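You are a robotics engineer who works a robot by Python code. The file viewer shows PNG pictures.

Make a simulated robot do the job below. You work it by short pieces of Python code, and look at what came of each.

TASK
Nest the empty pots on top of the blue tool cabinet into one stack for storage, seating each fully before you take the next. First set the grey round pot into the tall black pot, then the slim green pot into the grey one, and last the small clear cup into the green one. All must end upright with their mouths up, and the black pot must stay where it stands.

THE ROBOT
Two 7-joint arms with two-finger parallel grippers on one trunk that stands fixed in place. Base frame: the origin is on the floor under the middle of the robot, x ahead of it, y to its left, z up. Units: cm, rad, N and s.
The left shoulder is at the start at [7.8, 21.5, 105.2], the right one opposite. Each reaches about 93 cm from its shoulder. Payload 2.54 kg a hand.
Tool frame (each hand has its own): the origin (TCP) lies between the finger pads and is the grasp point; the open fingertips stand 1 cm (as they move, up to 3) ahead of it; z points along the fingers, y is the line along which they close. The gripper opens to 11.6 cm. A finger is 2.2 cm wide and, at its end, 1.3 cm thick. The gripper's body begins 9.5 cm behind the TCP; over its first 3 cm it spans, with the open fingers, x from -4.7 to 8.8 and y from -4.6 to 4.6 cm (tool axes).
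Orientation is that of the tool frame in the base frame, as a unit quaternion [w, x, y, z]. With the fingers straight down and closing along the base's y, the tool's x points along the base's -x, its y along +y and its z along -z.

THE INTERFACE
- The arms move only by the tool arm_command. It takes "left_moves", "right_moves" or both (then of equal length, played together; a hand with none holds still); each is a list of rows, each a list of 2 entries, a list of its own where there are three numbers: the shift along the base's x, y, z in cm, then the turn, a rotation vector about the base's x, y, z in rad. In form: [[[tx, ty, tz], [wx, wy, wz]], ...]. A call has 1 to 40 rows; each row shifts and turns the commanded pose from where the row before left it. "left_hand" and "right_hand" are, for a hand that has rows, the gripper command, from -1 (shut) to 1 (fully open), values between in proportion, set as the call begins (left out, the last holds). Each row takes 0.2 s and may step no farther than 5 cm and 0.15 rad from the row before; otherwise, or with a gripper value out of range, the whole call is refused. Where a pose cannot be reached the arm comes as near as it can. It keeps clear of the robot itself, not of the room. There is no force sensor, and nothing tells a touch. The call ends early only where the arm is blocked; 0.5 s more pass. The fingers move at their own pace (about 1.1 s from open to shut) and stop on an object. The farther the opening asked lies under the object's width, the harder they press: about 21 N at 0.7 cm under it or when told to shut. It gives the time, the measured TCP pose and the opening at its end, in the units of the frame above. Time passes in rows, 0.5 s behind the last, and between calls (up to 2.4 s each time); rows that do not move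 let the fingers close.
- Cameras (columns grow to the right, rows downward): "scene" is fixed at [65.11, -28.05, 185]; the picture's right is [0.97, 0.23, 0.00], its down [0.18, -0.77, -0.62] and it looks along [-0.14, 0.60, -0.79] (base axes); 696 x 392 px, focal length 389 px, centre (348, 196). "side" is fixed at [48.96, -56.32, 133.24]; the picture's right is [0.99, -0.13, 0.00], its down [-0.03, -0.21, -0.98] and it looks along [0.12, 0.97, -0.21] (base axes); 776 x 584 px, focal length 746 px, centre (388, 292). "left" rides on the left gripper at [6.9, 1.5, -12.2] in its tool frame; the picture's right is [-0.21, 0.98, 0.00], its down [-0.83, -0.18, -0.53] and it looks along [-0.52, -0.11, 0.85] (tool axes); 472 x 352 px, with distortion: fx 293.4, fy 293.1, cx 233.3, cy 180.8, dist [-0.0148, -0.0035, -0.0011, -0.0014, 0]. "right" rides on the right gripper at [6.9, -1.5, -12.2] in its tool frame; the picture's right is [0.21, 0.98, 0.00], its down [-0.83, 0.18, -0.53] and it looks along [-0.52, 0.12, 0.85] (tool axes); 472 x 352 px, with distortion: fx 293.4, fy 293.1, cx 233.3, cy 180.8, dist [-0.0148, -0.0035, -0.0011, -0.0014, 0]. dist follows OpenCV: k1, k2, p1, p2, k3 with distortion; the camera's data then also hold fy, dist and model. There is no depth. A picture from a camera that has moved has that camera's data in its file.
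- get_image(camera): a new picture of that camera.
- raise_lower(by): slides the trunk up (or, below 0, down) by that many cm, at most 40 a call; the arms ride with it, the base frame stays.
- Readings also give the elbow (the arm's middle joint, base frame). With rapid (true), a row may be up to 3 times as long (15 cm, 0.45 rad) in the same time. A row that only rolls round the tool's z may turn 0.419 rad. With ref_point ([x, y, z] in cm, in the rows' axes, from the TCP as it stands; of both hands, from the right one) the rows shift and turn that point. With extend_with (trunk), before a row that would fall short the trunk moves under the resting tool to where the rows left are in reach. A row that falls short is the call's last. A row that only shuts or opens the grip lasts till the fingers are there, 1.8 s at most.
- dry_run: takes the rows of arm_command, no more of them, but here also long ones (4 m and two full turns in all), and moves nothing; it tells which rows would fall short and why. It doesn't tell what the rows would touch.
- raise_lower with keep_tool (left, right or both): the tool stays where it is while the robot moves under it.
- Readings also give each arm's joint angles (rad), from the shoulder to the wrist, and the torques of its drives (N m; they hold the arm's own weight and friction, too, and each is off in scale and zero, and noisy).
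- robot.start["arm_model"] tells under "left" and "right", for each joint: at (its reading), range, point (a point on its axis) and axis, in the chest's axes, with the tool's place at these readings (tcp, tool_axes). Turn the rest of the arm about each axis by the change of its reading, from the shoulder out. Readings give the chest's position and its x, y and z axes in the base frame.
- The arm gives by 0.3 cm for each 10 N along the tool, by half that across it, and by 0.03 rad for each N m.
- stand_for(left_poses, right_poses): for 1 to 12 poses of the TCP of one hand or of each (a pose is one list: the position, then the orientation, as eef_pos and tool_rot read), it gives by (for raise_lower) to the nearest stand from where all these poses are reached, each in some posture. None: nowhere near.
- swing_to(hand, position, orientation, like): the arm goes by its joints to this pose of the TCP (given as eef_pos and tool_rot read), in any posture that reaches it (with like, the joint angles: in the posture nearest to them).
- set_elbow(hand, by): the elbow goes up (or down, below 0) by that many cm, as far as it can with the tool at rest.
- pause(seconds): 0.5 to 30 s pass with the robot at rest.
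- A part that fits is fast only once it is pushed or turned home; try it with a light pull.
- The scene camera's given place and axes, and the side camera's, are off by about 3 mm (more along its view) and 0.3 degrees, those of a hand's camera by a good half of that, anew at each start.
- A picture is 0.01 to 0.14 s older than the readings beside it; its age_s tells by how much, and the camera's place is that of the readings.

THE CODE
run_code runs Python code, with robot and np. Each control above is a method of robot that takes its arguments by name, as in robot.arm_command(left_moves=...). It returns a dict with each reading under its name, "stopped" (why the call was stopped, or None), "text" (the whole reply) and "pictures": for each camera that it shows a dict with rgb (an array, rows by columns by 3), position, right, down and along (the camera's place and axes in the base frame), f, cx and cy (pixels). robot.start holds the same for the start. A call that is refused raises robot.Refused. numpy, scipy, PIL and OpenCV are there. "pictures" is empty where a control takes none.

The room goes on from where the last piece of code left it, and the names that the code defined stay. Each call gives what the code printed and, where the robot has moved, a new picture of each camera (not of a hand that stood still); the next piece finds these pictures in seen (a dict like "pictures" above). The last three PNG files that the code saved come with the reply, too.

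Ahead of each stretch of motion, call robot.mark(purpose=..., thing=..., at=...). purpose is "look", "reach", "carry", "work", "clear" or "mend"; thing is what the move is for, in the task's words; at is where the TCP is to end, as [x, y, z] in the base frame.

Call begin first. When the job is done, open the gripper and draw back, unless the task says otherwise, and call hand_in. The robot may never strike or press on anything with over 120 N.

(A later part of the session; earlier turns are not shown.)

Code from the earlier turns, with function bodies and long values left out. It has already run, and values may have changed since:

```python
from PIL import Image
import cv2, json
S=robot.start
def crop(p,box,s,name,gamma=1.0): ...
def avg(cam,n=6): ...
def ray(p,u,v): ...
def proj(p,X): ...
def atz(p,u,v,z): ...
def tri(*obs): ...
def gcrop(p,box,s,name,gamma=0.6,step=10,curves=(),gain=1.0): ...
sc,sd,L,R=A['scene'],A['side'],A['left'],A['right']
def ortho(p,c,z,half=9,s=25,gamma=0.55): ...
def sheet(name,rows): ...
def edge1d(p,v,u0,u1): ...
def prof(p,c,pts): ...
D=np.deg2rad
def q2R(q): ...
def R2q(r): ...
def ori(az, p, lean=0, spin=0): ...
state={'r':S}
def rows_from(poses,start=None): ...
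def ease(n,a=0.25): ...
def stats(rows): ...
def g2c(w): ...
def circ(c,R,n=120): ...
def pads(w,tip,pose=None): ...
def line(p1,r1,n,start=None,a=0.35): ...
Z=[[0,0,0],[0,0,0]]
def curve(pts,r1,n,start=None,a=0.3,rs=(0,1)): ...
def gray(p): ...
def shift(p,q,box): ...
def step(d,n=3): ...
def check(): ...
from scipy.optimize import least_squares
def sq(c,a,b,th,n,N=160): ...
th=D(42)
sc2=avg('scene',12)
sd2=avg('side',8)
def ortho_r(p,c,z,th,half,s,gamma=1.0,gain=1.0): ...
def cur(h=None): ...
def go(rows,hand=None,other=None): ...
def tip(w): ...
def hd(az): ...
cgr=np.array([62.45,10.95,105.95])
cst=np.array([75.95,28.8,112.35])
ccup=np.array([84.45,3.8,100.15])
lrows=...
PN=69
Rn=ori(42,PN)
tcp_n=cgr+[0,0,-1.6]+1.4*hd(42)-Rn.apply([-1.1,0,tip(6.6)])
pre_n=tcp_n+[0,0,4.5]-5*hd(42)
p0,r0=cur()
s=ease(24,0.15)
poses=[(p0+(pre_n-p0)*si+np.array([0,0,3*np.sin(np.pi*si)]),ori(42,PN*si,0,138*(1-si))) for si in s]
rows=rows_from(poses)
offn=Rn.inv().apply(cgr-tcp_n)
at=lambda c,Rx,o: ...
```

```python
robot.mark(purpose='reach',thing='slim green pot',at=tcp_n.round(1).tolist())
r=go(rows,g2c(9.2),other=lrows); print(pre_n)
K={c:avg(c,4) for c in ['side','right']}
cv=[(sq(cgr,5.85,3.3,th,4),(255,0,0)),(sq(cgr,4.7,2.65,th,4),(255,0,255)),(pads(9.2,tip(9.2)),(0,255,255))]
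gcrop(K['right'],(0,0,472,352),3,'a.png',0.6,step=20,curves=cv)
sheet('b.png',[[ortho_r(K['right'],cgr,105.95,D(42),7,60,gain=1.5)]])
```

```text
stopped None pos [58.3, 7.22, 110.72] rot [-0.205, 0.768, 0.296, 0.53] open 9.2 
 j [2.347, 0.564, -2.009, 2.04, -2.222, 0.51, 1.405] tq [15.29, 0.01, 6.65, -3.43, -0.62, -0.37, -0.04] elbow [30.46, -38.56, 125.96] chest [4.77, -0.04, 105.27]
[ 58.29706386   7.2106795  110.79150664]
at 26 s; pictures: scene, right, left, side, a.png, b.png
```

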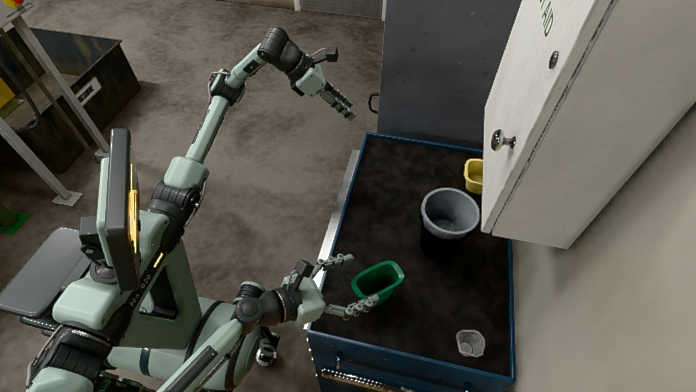

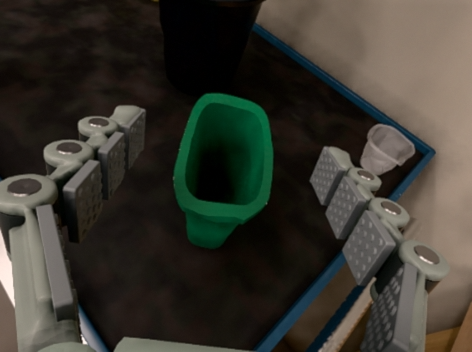

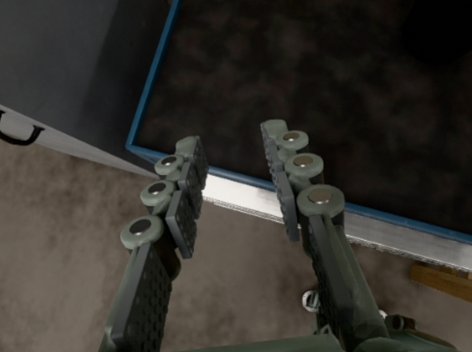

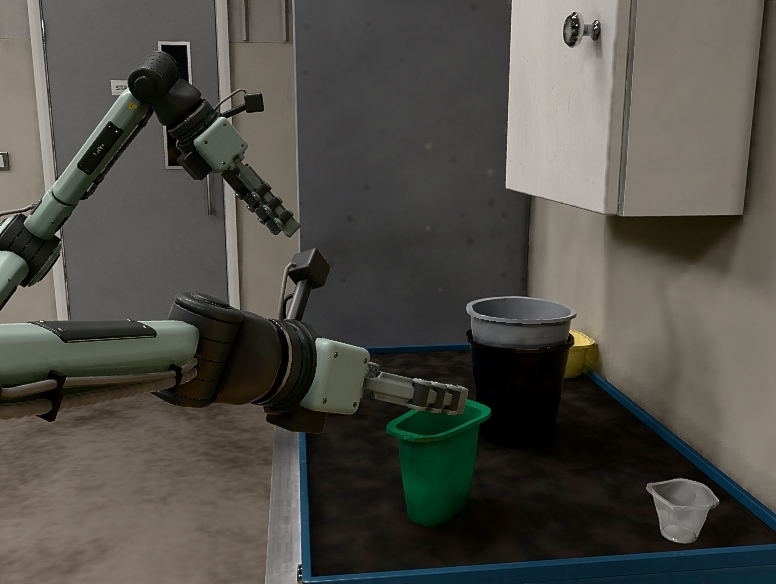

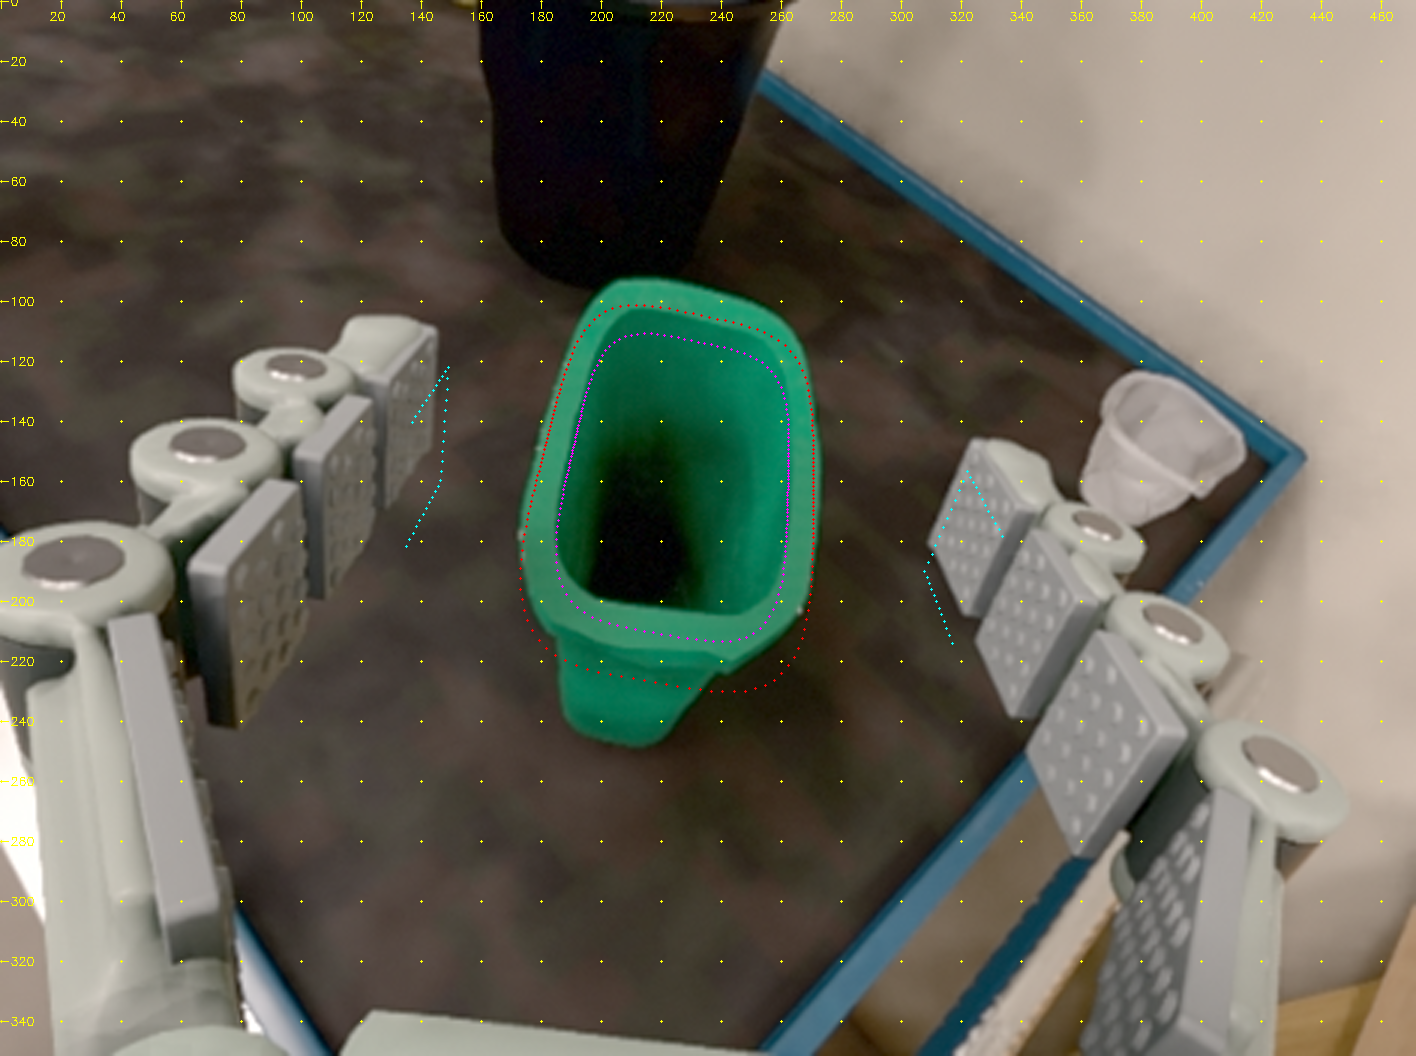

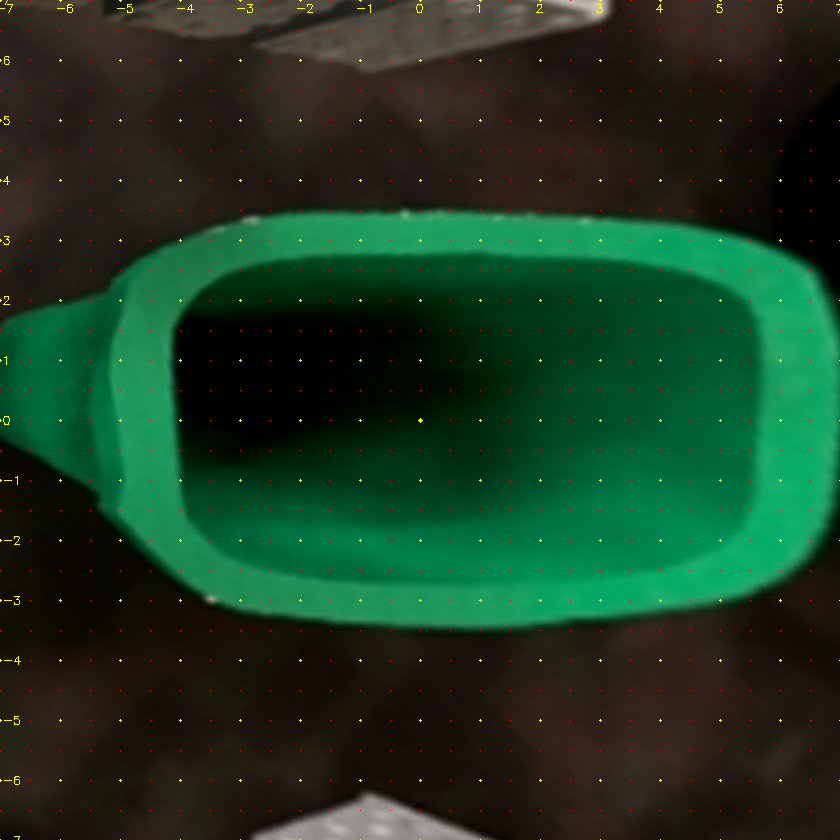

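```python
cv=[(pads(11.6,1.0,(np.array(S['right_eef_pos']),q2R(S['right_tool_rot']))),(0,255,255))]
a=gcrop(R,(50,90,140,200),6,None,0.6,curves=cv);b=gcrop(R,(320,145,410,255),6,None,0.6,curves=cv)
Image.fromarray(np.hstack([a,b])).save('a.png')
cv=[(pads(9.2,tip(9.2)),(0,255,255))]
a=gcrop(K['right'],(80,95,170,205),6,None,0.6,curves=cv);b=gcrop(K['right'],(295,135,385,245),6,None,0.6,curves=cv)
Image.fromarray(np.hstack([a,b])).save('b.png')
gcrop(K['side'],(350,350,500,450),7,'c.png',0.6,curves=cv)
p,rr=cur(); print(rr.inv().apply(K['right']['position']-p), rr.inv().apply(K['right']['along']))
```

```text
[  7.234981    -1.61678523 -12.08505091] [-0.52199129  0.1138447   0.84529147]
at 26 s; pictures: a.png, b.png, c.png
```

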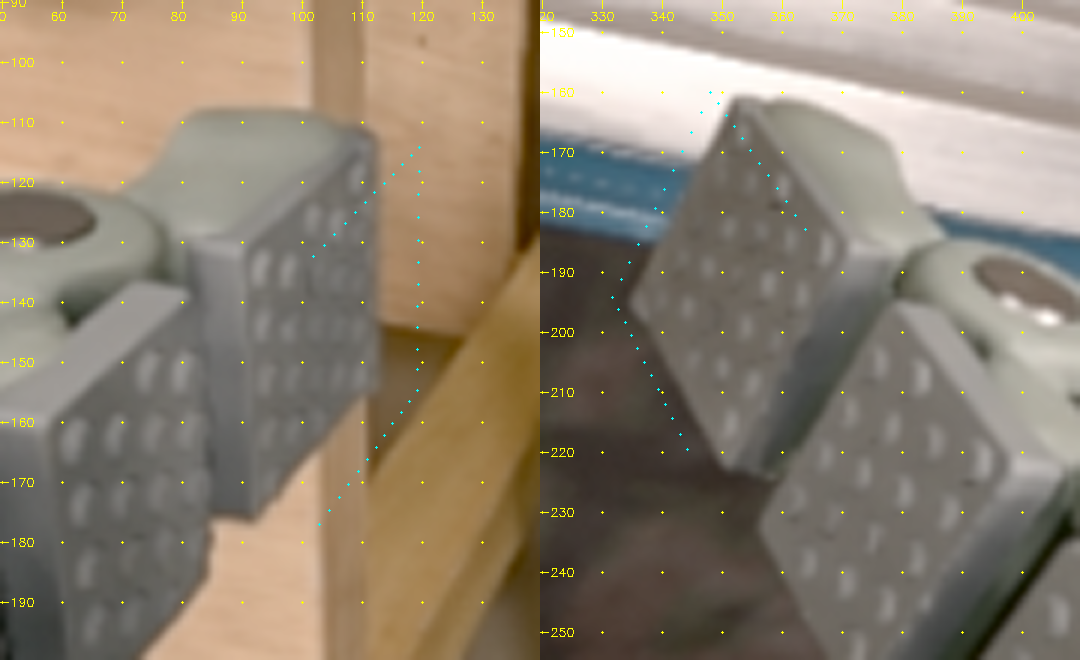

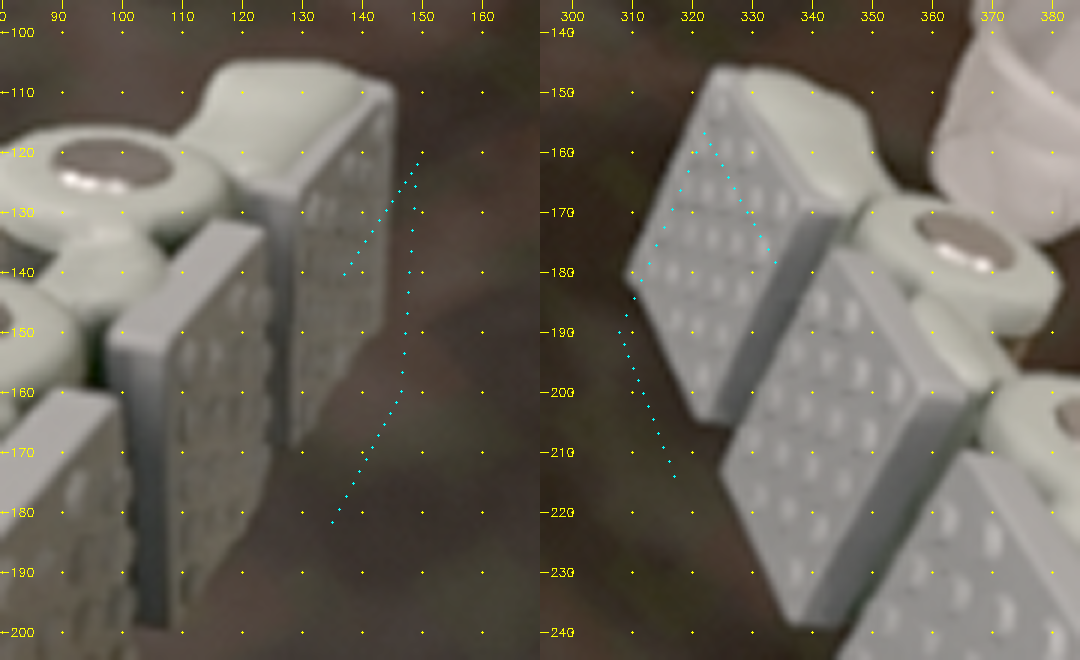

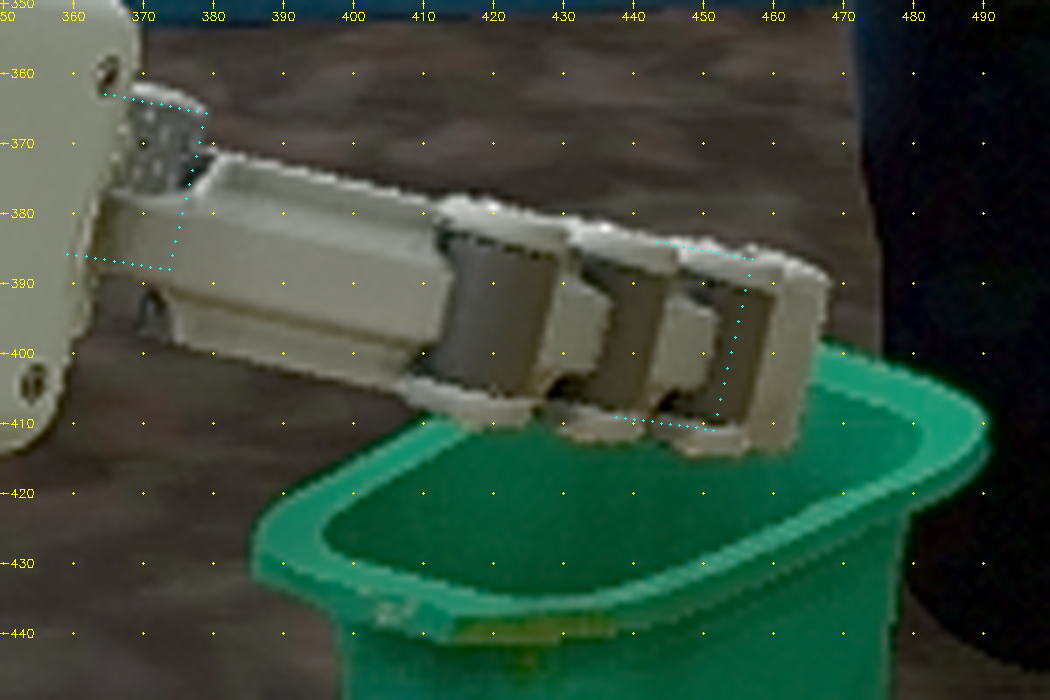

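```python
ax=np.array([[0.2131,0.9771,0],[-0.827,0.1803,-0.5324],[-0.5202,0.1137,0.8465]])
def camtool(m):
    return dict(position=np.array(m),right=ax[0],down=ax[1],along=ax[2],f=293.4,fy=293.1,cx=233.3,cy=180.8,dist=R['dist'])
obs0=np.array([[112.3,112],[112.8,154.5],[351.5,161],[334.5,195]])
obs1=np.array([[145.5,109.5],[144,148],[323.5,146],[308.8,181]])
def Pp(w,t): return np.array([[1.1,-w/2,t],[-1.1,-w/2,t],[1.1,w/2,t],[-1.1,w/2,t]])
def res(x): c=camtool(x[:3]); return np.r_[(proj(c,Pp(11.6+x[4],1.0))-obs0).ravel(),(proj(c,Pp(9.2+x[4],x[3]))-obs1).ravel(),(x[:3]-[6.9,-1.5,-12.2])/0.2,x[4]/0.2]
f=least_squares(res,[6.9,-1.5,-12.2,2,0]); print(f.x.round(2),f.fun.round(1))
mount=f.x[:3]
def handcam(n=3):
    p=avg('right',n); t,rr=cur('right')
    p['position']=t+rr.apply(mount); p['right'],p['down'],p['along']=[rr.apply(a) for a in ax]
    return p
k=handcam()
sheet('b.png',[[ortho_r(k,cgr,105.95,D(42),7,60,gain=1.5)]])
```

```text
[  6.69  -1.45 -12.08   2.17   0.2 ] [ 0.6  0.4  0.1 -0.3 -0.1 -0.3 -0.   0.4  0.1  0.  -0.7  0.5 -0.2  0.1
  0.2 -0.9 -1.1  0.2  0.6  1. ]
at 26 s; pictures: b.png
```

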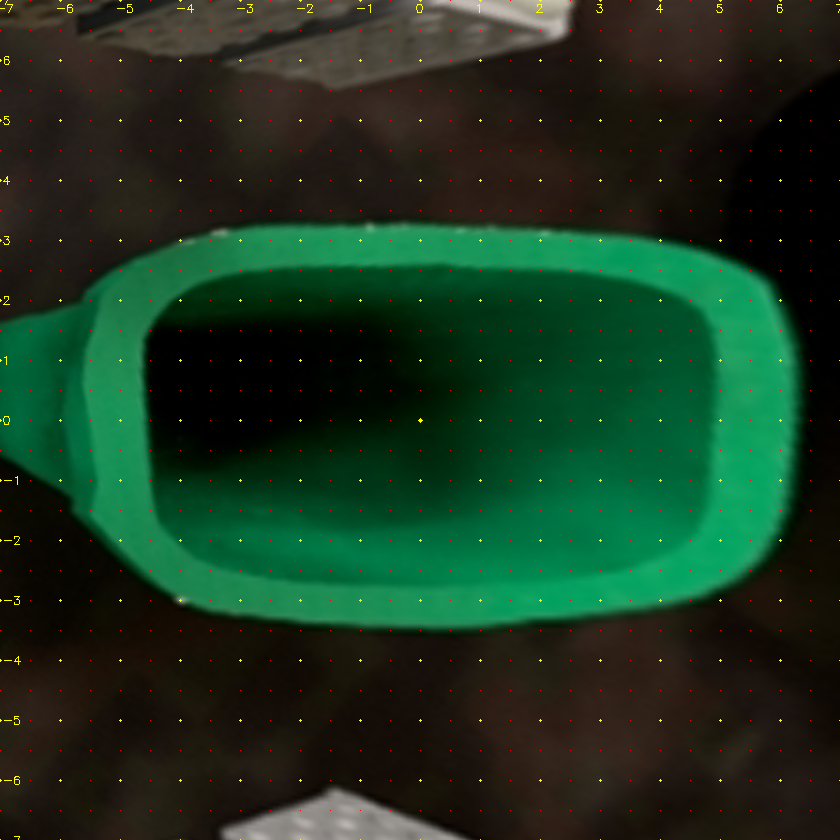

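```python
cgr=cgr+0.12*hd(42)-0.06*hd(132)
tcp_n=cgr+[0,0,-1.6]+1.4*hd(42)-Rn.apply([-1.1,0,2.65])
r=go(rows_from(line(tcp_n,Rn,7)))
r=go([Z],g2c(5.7))
N0=handcam(); N0s=avg('side',3); pose_n0=cur()
cv=[(sq(cgr,5.85,3.35,th,4),(255,0,0)),(pads(6.7,2.65),(0,255,255))]
gcrop(N0s,(370,380,510,540),6,'a.png',0.6,curves=cv)
sheet('b.png',[[ortho_r(N0,cgr,105.95,D(42),7,50,gain=1.5)]])
```

```text
stopped None pos [62.13, 10.68, 106.43] rot [-0.203, 0.771, 0.294, 0.527] open 9.2 
 j [2.178, 0.454, -1.979, 1.916, -2.375, 0.531, 1.471] tq [16.94, 1.19, 6.75, -2.97, -0.6, -0.44, -0.03] elbow [34.76, -35.28, 123.11] chest [4.78, -0.05, 105.27]
stopped None pos [62.13, 10.65, 106.45] rot [-0.203, 0.771, 0.294, 0.527] open 6.27 
 j [2.178, 0.454, -1.981, 1.916, -2.374, 0.531, 1.471] tq [16.72, 0.6, 6.28, -3.43, -0.69, -0.22, 0.0] elbow [34.76, -35.28, 123.11] chest [4.77, -0.05, 105.27]
at 29 s; pictures: scene, right, side, a.png, b.png
```

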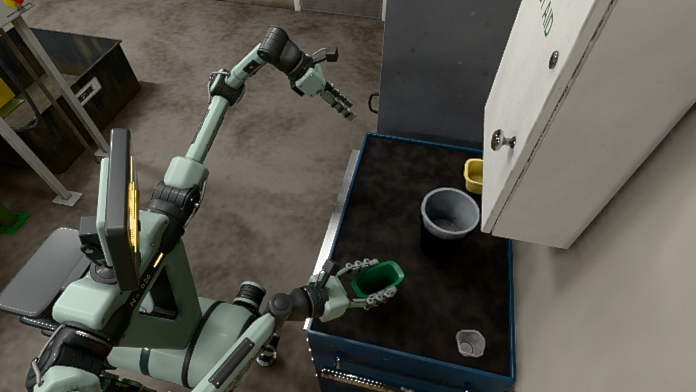

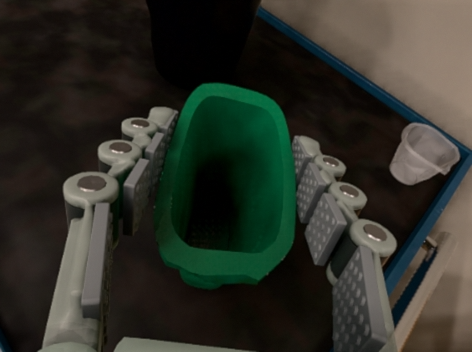

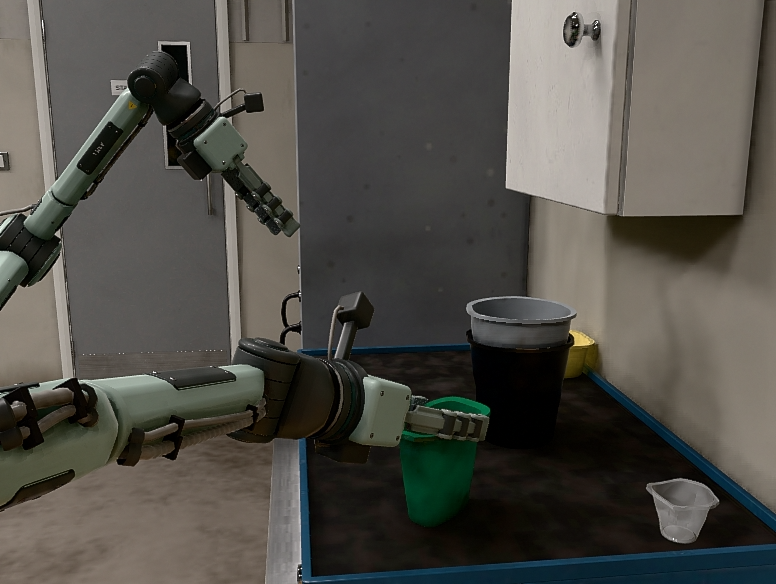

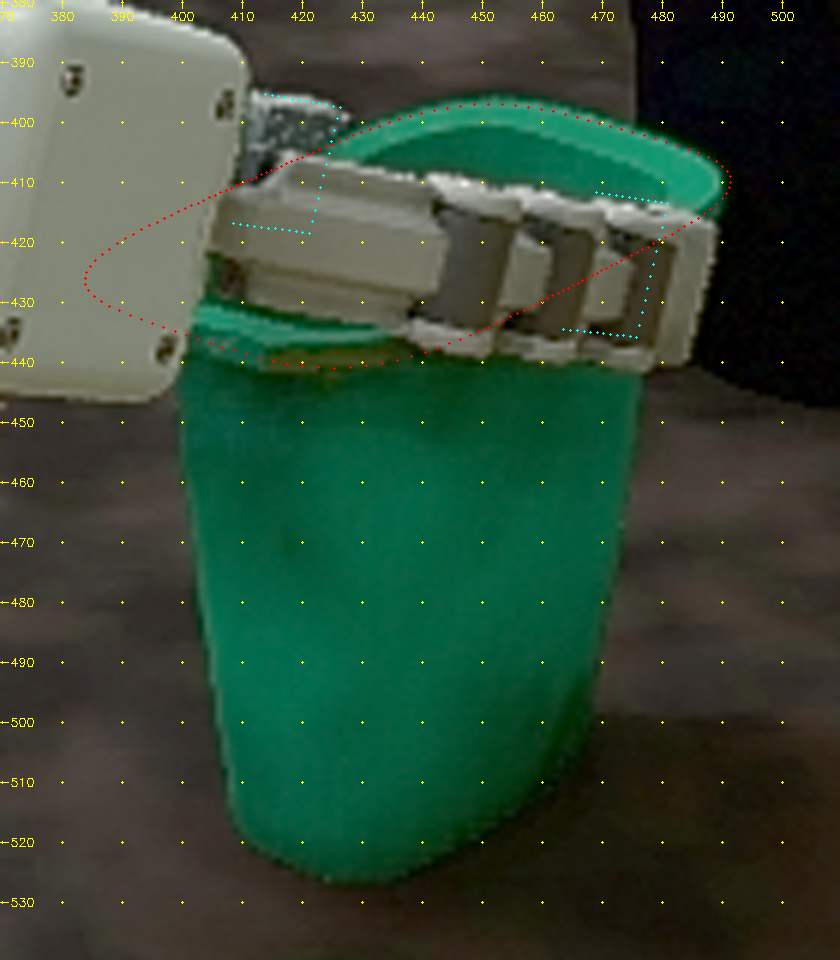

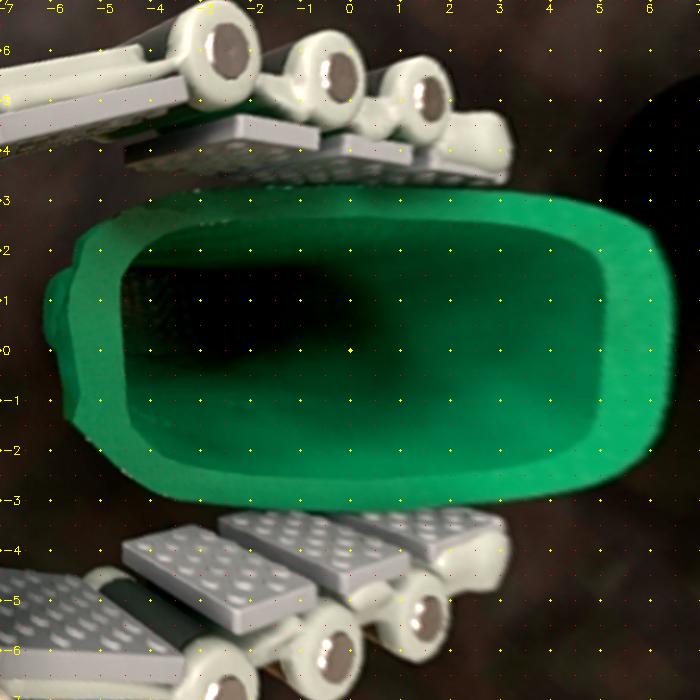

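```python
AP=37; Rp=ori(AP,PN)
cg0=cgr+0.15*hd(42)+0.04*hd(132)
offn=pose_n0[1].inv().apply(cg0-pose_n0[0])
T=lambda c,Rx=Rp:np.array(c)-Rx.apply(offn)
robot.mark(purpose='carry',thing='slim green pot into the grey one',at=T([75.95,28.8,114.6]).round(1).tolist())
w1=cst*[1,1,0]-11*hd(50)+[0,0,123.9]
ps=curve([T(cg0+[0.2,0.3,6],Rn),T(cg0+[2,3,14]),T(w1)],Rp,13)
for p,rr in ps: c=p+rr.apply(offn); print(np.round(c-[0,0,10.1],1), round(np.linalg.norm((c-cst)[:2]),1))
rows=rows_from(ps);print(stats(rows))
r=go(rows)
N1=handcam(); N1s=avg('side',3)
print('slip',shift(N0,N1,(170,215,290,270)),shift(N0,N1,(195,90,280,130)))
c1=cur()[0]+cur()[1].apply(offn)
cv=[(sq(c1,5.85,3.3,D(AP),4),(255,0,0)),(sq(c1-[0,0,10.1],3.5,1.8,D(AP),3.5),(255,0,0)),(circ(cst,6.55),(0,255,255))]
gcrop(N1s,(400,190,620,370),5,'a.png',0.6,curves=cv)
gcrop(N1,(100,0,380,300),3,'b.png',0.6,curves=cv)
```

```text
[62.7 11.1 96.4] 22.1
[62.7 11.1 97.6] 22.1
[62.7 11.2 99.4] 22.0
[ 62.9  11.4 101.7] 21.8
[ 63.1  11.7 104. ] 21.4
[ 63.5  12.4 106.3] 20.6
[ 64.1  13.3 108.4] 19.5
[ 64.8  14.3 110.1] 18.3
[ 65.7  15.6 111.4] 16.7
[ 66.8  17.3 112.6] 14.7
[ 67.8  18.8 113.3] 12.9
[ 68.5  19.8 113.7] 11.6
[ 68.9  20.4 113.8] 11.0
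(13, np.float64(2.49), np.float64(0.008))
stopped None pos [68.33, 19.93, 124.42] rot [-0.179, 0.78, 0.263, 0.538] open 6.22 
 j [2.367, 0.07, -1.92, 1.251, -1.501, 0.571, 0.824] tq [17.3, 4.74, 4.76, -4.72, -0.61, -1.45, 0.06] elbow [32.5, -22.52, 129.62] chest [4.79, -0.06, 105.25]
slip (array([ 0.33, -0.09], dtype=float32), 0.993) (array([12.29, -8.36], dtype=float32), 0.837)
at 32 s; pictures: scene, right, side, a.png, b.png
```

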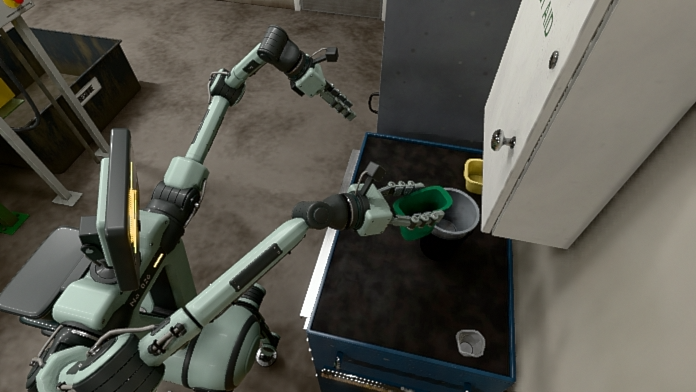

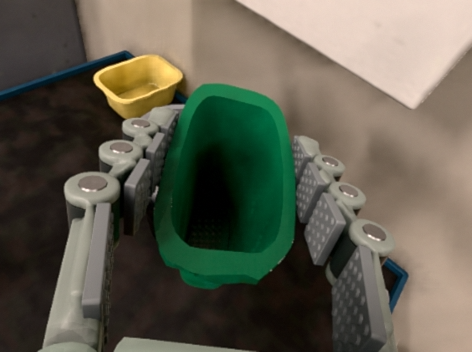

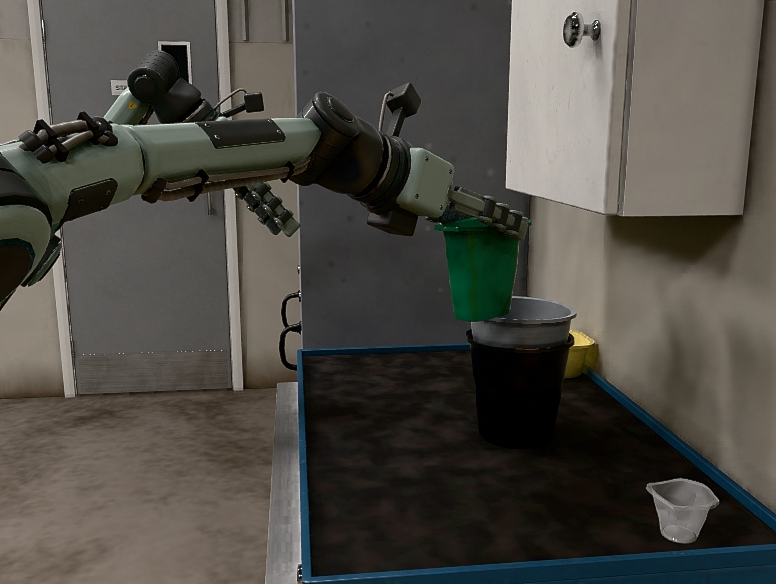

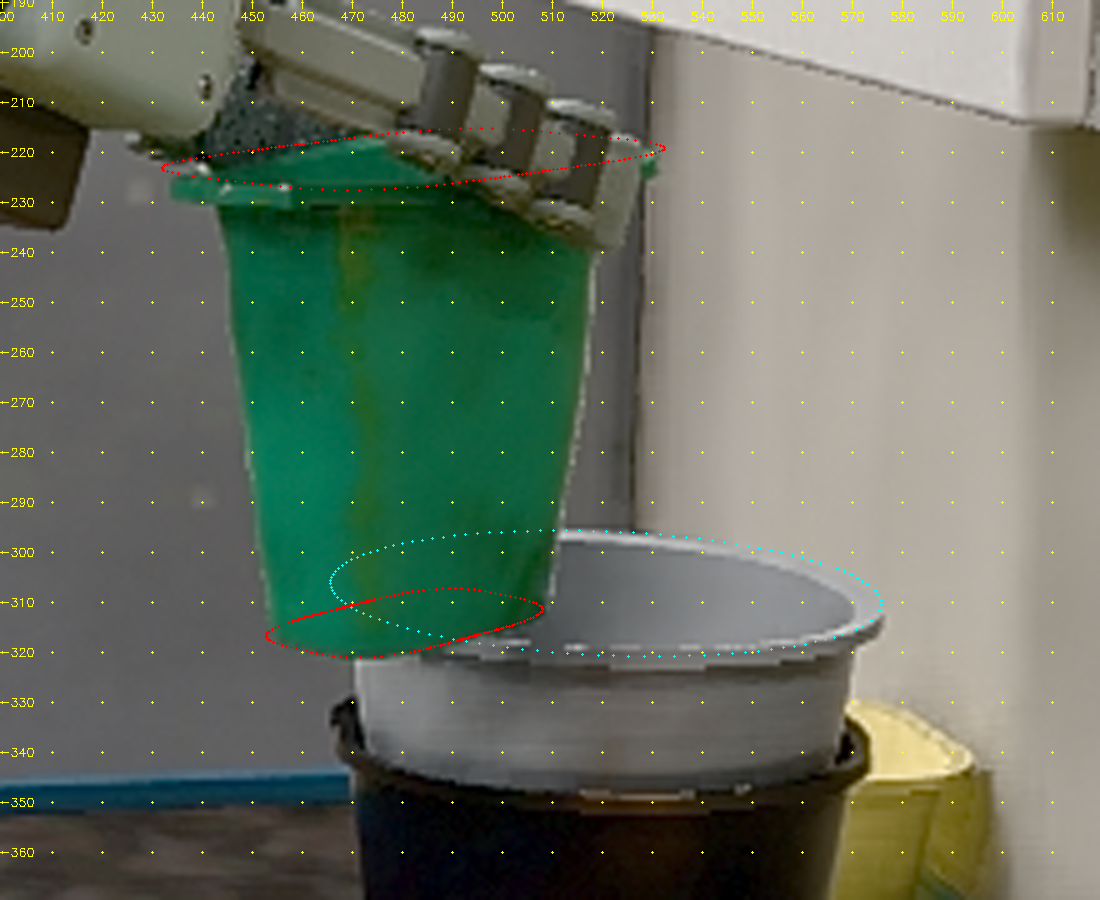

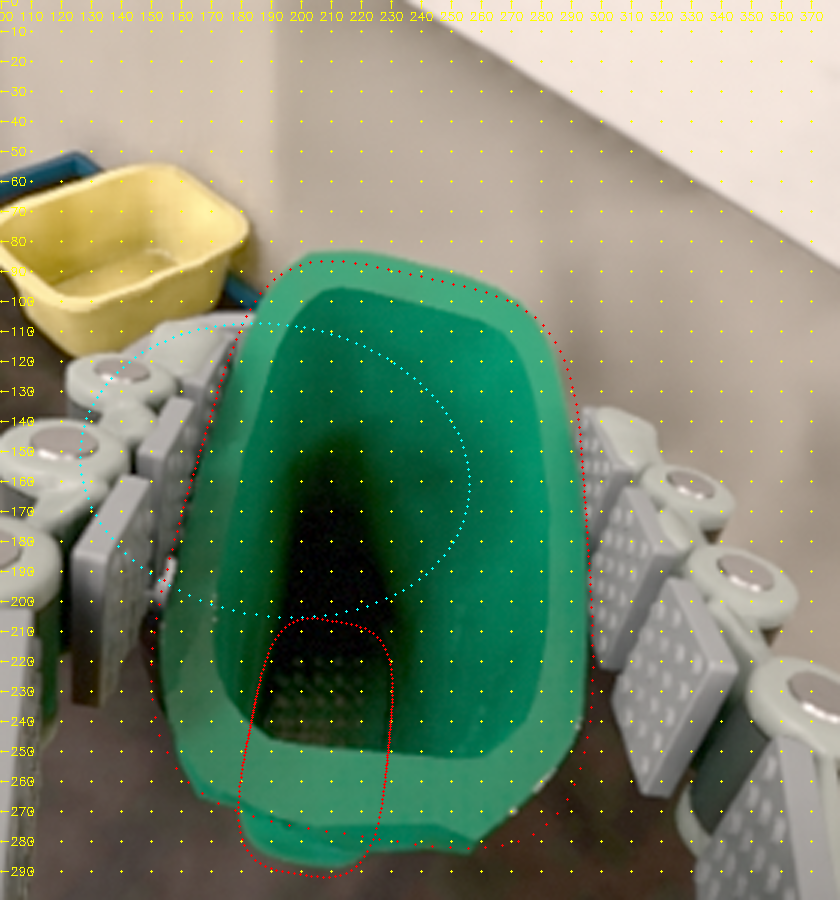

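```python
print('cupboard corner px',proj(N1,[79.9,15.1,125.15]))
c0=cst*[1,1,0]+[-0.08,0,0]
ps=curve([T(c0-5.5*hd(48)+[0,0,123.65]),T(c0-1.5*hd(42)+[0,0,123.1]),T(c0-0.3*hd(40)+[0,0,121]),T(c0+[0,0,118.5]),T(c0+[0,0,115.7])],Rp,16)
for p,rr in ps: c=p+rr.apply(offn); print(np.round(c-[0,0,10.1],1), round(np.linalg.norm((c-cst)[:2]),1))
rows=rows_from(ps);print(stats(rows)); print(robot.dry_run(right_moves=rows)['text'])
r=go(rows)
N2=handcam(); N2s=avg('side',3)
print('slip',shift(N0,N2,(170,215,290,270)))
c1=cur()[0]+cur()[1].apply(offn); print(c1)
cv=[(sq(c1,5.85,3.3,D(AP),4),(255,0,0)),(circ(cst,6.55),(0,255,255))]
gcrop(N2s,(430,240,600,370),6,'a.png',0.6,curves=cv)
gcrop(N2,(80,40,380,340),3,'b.png',0.6,curves=cv)
gcrop(avg('scene',3),(400,160,510,265),8,'c.png',0.5,curves=cv)
```

```text
cupboard corner px [[410.43873773 116.01756411]]
[ 69.1  20.6 113.8] 10.7
[ 69.4  21.1 113.8] 10.1
[ 70.   21.8 113.8] 9.2
[ 70.7  22.8 113.7] 8.0
[ 71.5  23.9 113.6] 6.6
[ 72.4  25.  113.5] 5.2
[ 73.4  26.2 113.4] 3.7
[ 74.3  27.3 113.2] 2.2
[ 75.   28.  112.8] 1.2
[ 75.5  28.5 111.4] 0.5
[ 75.8  28.7 110. ] 0.2
[ 75.9  28.8 108.6] 0.1
[ 75.9  28.8 107.4] 0.1
[ 75.9  28.8 106.5] 0.1
[ 75.9  28.8 105.9] 0.1
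[ 75.9  28.8 105.6] 0.1
(16, np.float64(1.54), np.float64(0.0))
every row is in reach
stopped None pos [75.32, 28.28, 116.08] rot [-0.181, 0.782, 0.261, 0.537] open 6.22 
 j [2.11, -0.225, -1.934, 0.822, -1.506, 0.51, 0.695] tq [19.59, 3.98, 4.43, -4.86, -0.33, -1.52, 0.01] elbow [37.05, -11.71, 121.84] chest [4.78, -0.05, 105.25]
slip (array([ 0.21, -0.17], dtype=float32), 0.993)
[ 75.89320577  28.70007032 115.58287045]
at 35 s; pictures: scene, right, side, a.png, b.png, c.png
```

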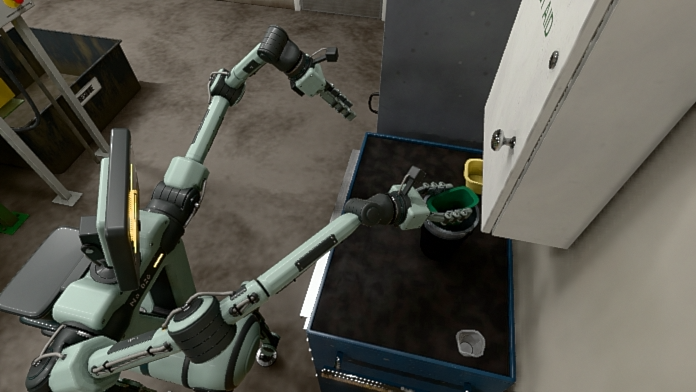

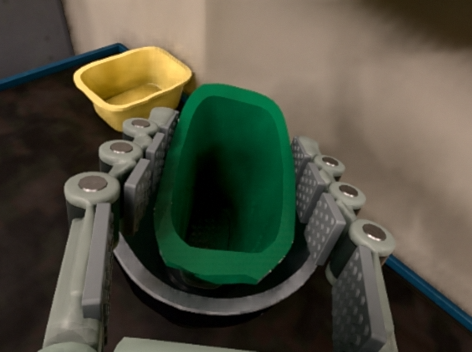

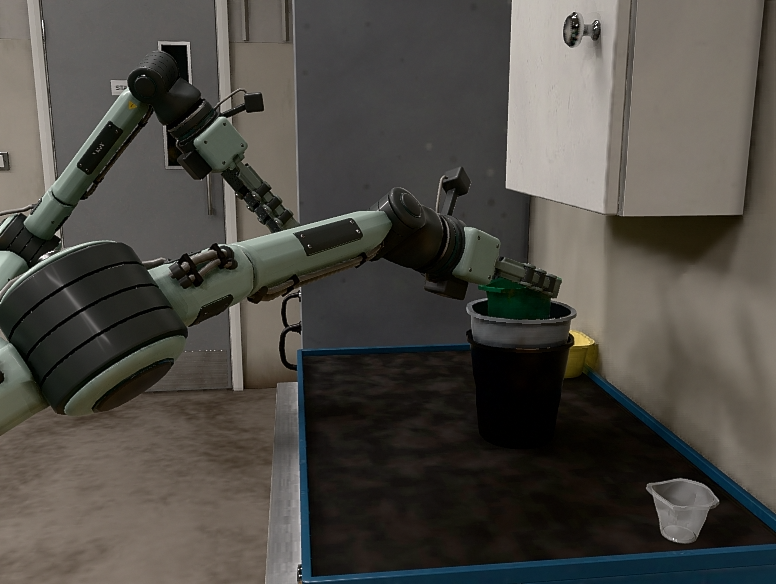

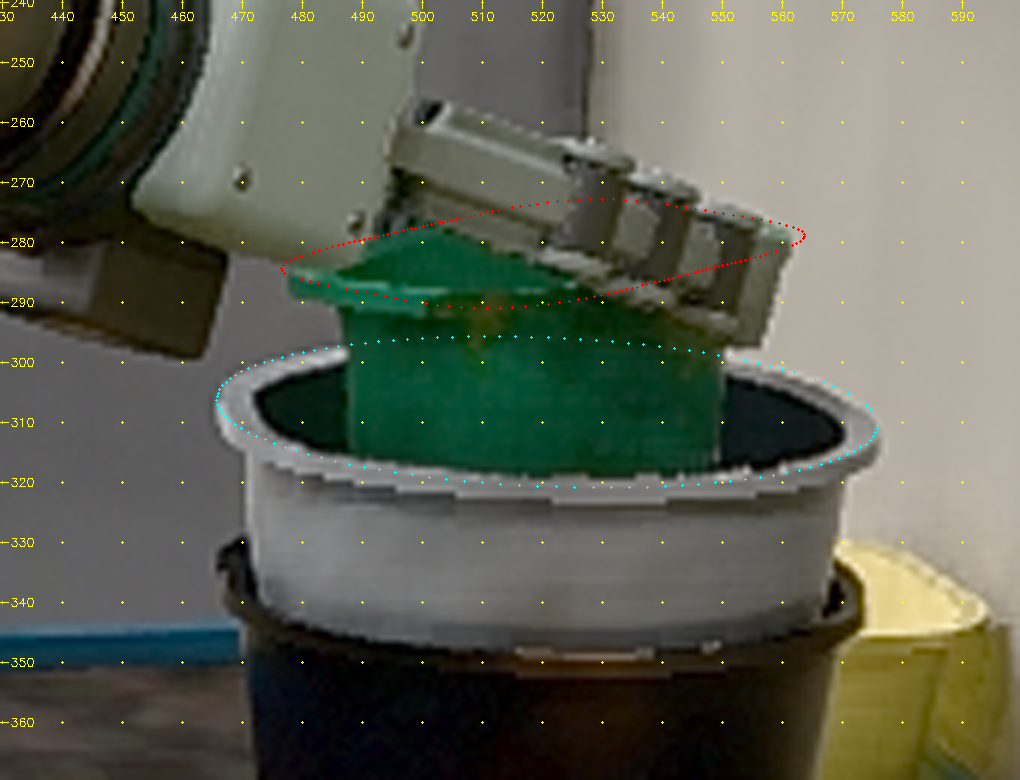

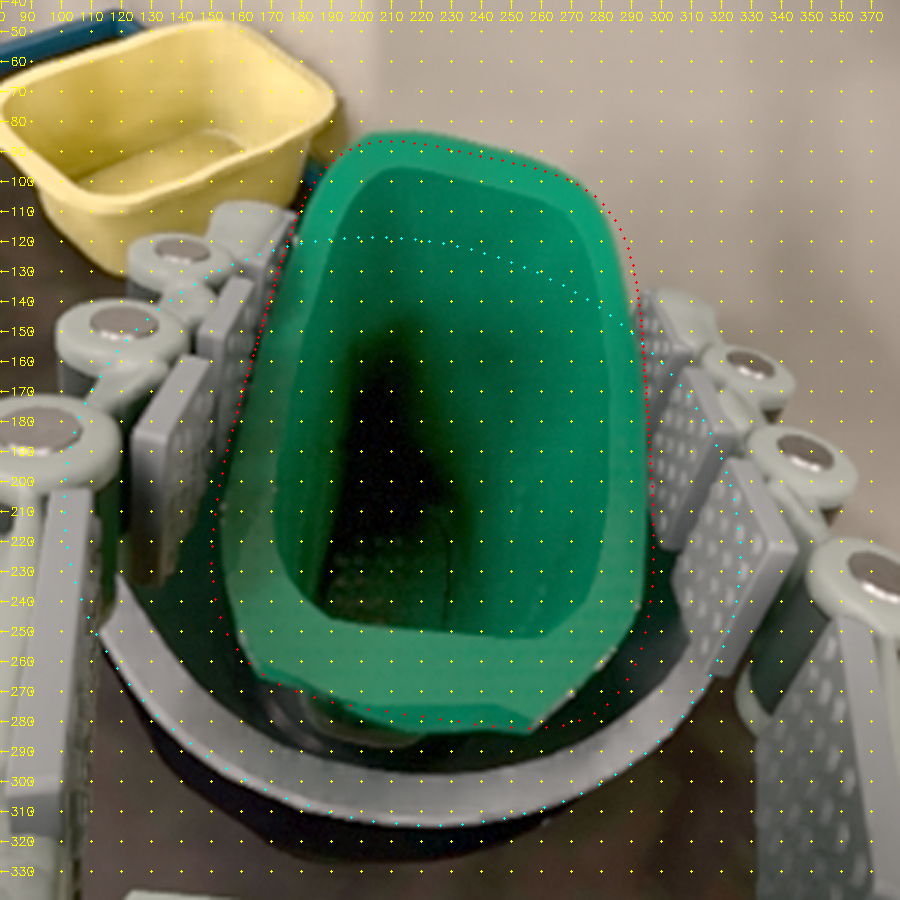

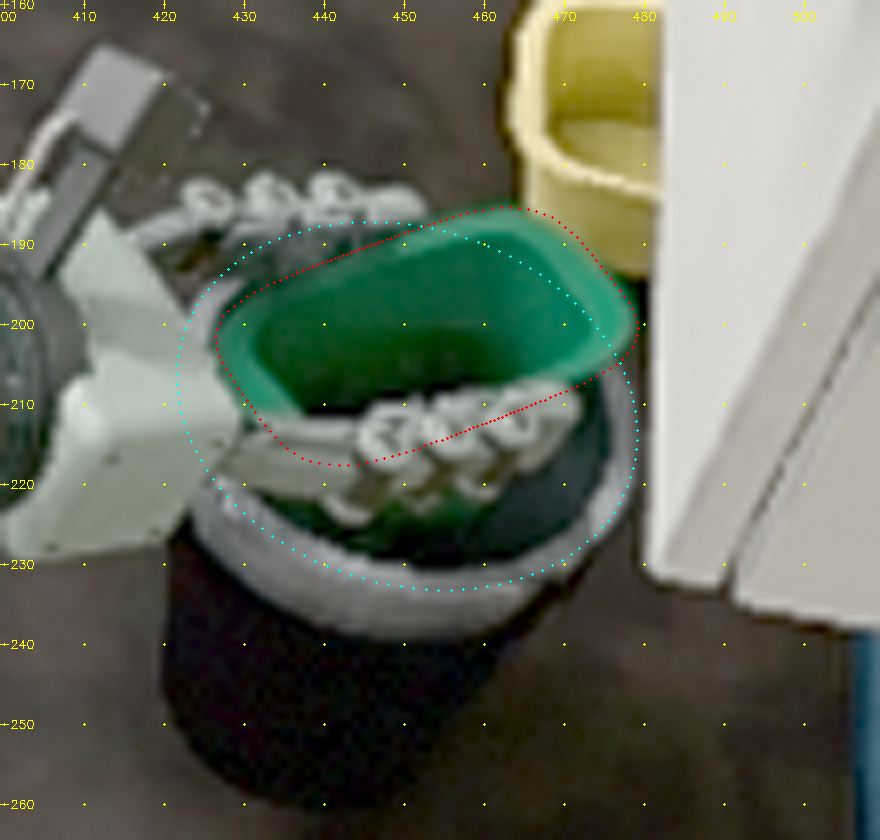

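```python
tq0=np.array(state['r']['right_joint torques']); z0=cur()[0][2]; dz=0
for i,d in enumerate([[0.12,0.02,-0.7],[0,0,-0.5],[0,0,-0.4],[0,0,-0.4]]):
    r=step(d,2); dz+=d[2]
    tq=np.array(r['right_joint torques']); k=handcam(2)
    sl=shift(N2,k,(170,215,290,270))
    print('  cmd',round(dz,2),'got',round(cur()[0][2]-z0,2),'dtq',(tq-tq0).round(2),'slip',sl)
    if (tq-tq0)[0]<-1.8 or (tq-tq0)[5]>0.45 or cur()[0][2]-z0-dz>0.25 or np.abs(sl[0]).max()>1.5: break
N3s=avg('side',3)
gcrop(N3s,(430,240,600,370),6,'a.png',0.6,curves=[(circ(cst,6.55),(0,255,255))])
```

```text
stopped None pos [75.37, 28.33, 115.38] rot [-0.181, 0.782, 0.261, 0.537] open 6.22 
 j [2.101, -0.227, -1.944, 0.827, -1.517, 0.497, 0.709] tq [20.67, 4.9, 3.72, -4.39, -0.49, -1.58, 0.04] elbow [37.22, -11.69, 121.69] chest [4.78, -0.05, 105.25]
  cmd -0.7 got -0.7 dtq [ 1.08  0.92 -0.71  0.47 -0.16 -0.06  0.03] slip (array([-0.06,  0.01], dtype=float32), 0.999)
stopped None pos [75.27, 28.3, 115.09] rot [-0.181, 0.782, 0.261, 0.537] open 6.29 
 j [2.119, -0.232, -1.99, 0.838, -1.485, 0.473, 0.724] tq [19.52, 4.73, 4.1, -4.87, -0.32, -1.42, 0.0] elbow [36.98, -11.37, 121.77] chest [4.78, -0.07, 105.22]
  cmd -1.2 got -0.99 dtq [-0.07  0.75 -0.33 -0.01  0.01  0.1  -0.01] slip (array([-0.05,  0.03], dtype=float32), 0.999)
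stopped None pos [75.47, 28.31, 114.65] rot [-0.181, 0.781, 0.26, 0.539] open 6.29 
 j [2.119, -0.23, -1.998, 0.846, -1.497, 0.463, 0.744] tq [18.77, 4.86, 3.34, -3.77, -0.18, -0.9, 0.04] elbow [36.98, -11.37, 121.77] chest [4.76, -0.08, 105.23]
  cmd -1.6 got -1.43 dtq [-0.82  0.88 -1.09  1.09  0.15  0.62  0.03] slip (array([-0.09,  0.  ], dtype=float32), 0.999)
at 37 s; pictures: scene, right, side, a.png
```

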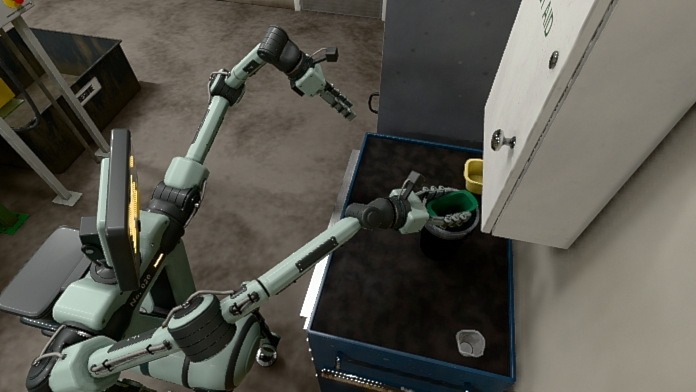

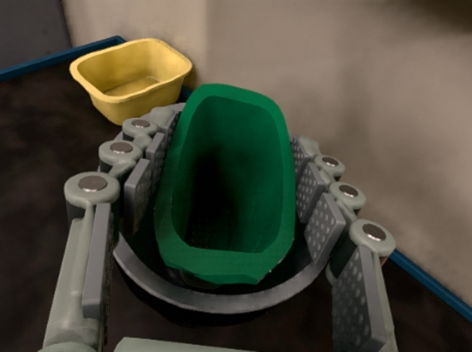

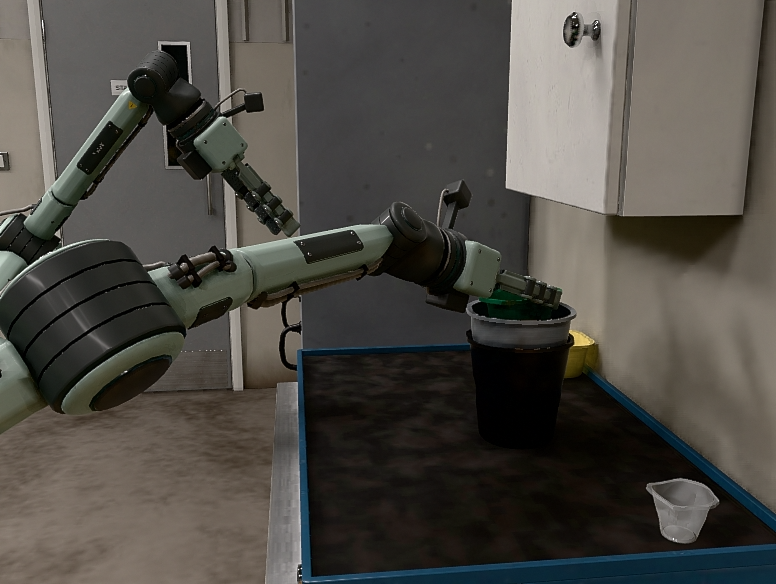

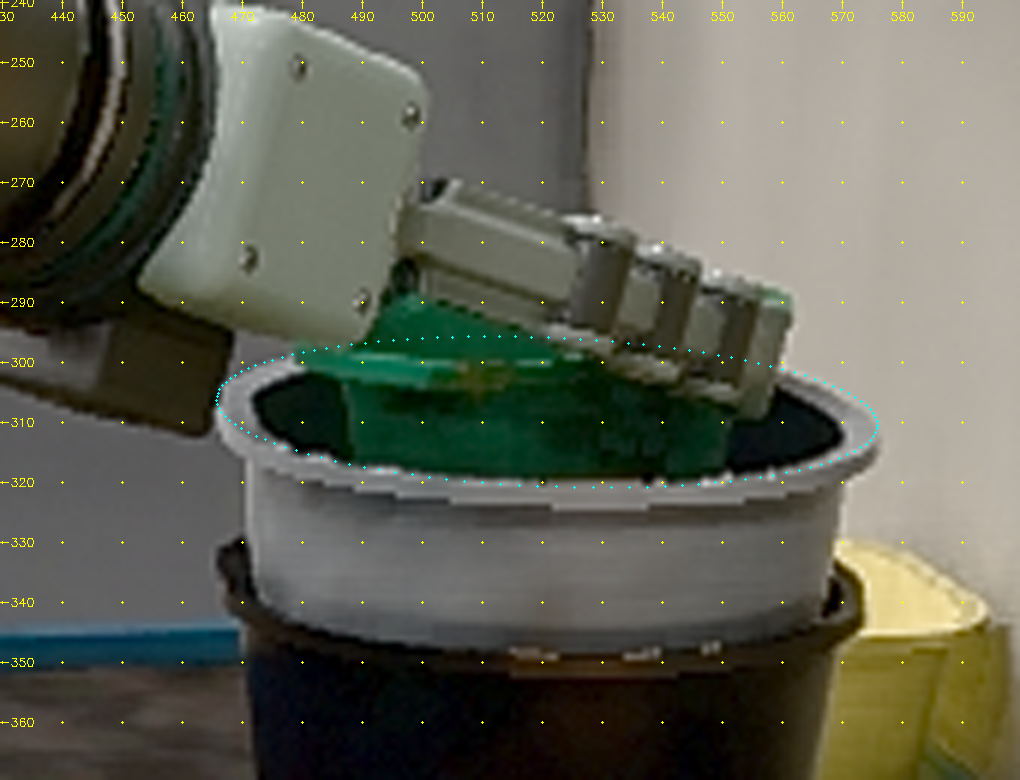

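```python
r=step([0,0,-0.3],2); dz-=0.3
tq=np.array(r['right_joint torques']); k=handcam(2)
print('  cmd',round(dz,2),'got',round(cur()[0][2]-z0,2),'dtq',(tq-tq0).round(2),'slip',shift(N2,k,(170,215,290,270)))
N4s=avg('side',3)
print('green moved',shift(N3s,N4s,(478,294,505,308)),'grey',shift(N3s,N4s,(555,305,582,328)),'black',shift(N3s,N4s,(548,365,575,400)))
gcrop(N4s,(430,240,600,370),6,'a.png',0.6,curves=[(circ(cst,6.55),(0,255,255))])
```

```text
stopped None pos [75.46, 28.28, 114.61] rot [-0.181, 0.78, 0.26, 0.54] open 6.29 
 j [2.119, -0.23, -2.004, 0.85, -1.504, 0.457, 0.754] tq [16.85, 4.48, 2.46, -2.87, -0.08, -0.3, 0.03] elbow [36.92, -11.83, 121.99] chest [4.73, -0.08, 105.23]
  cmd -1.9 got -1.47 dtq [-2.74  0.5  -1.97  1.99  0.25  1.22  0.02] slip (array([0.03, 0.01], dtype=float32), 0.999)
green moved (array([-0.28,  0.47], dtype=float32), 0.931) grey (array([0.05, 0.46], dtype=float32), 0.983) black (array([-0.01, -0.02], dtype=float32), 1.0)
at 38 s; pictures: scene, side, a.png
```

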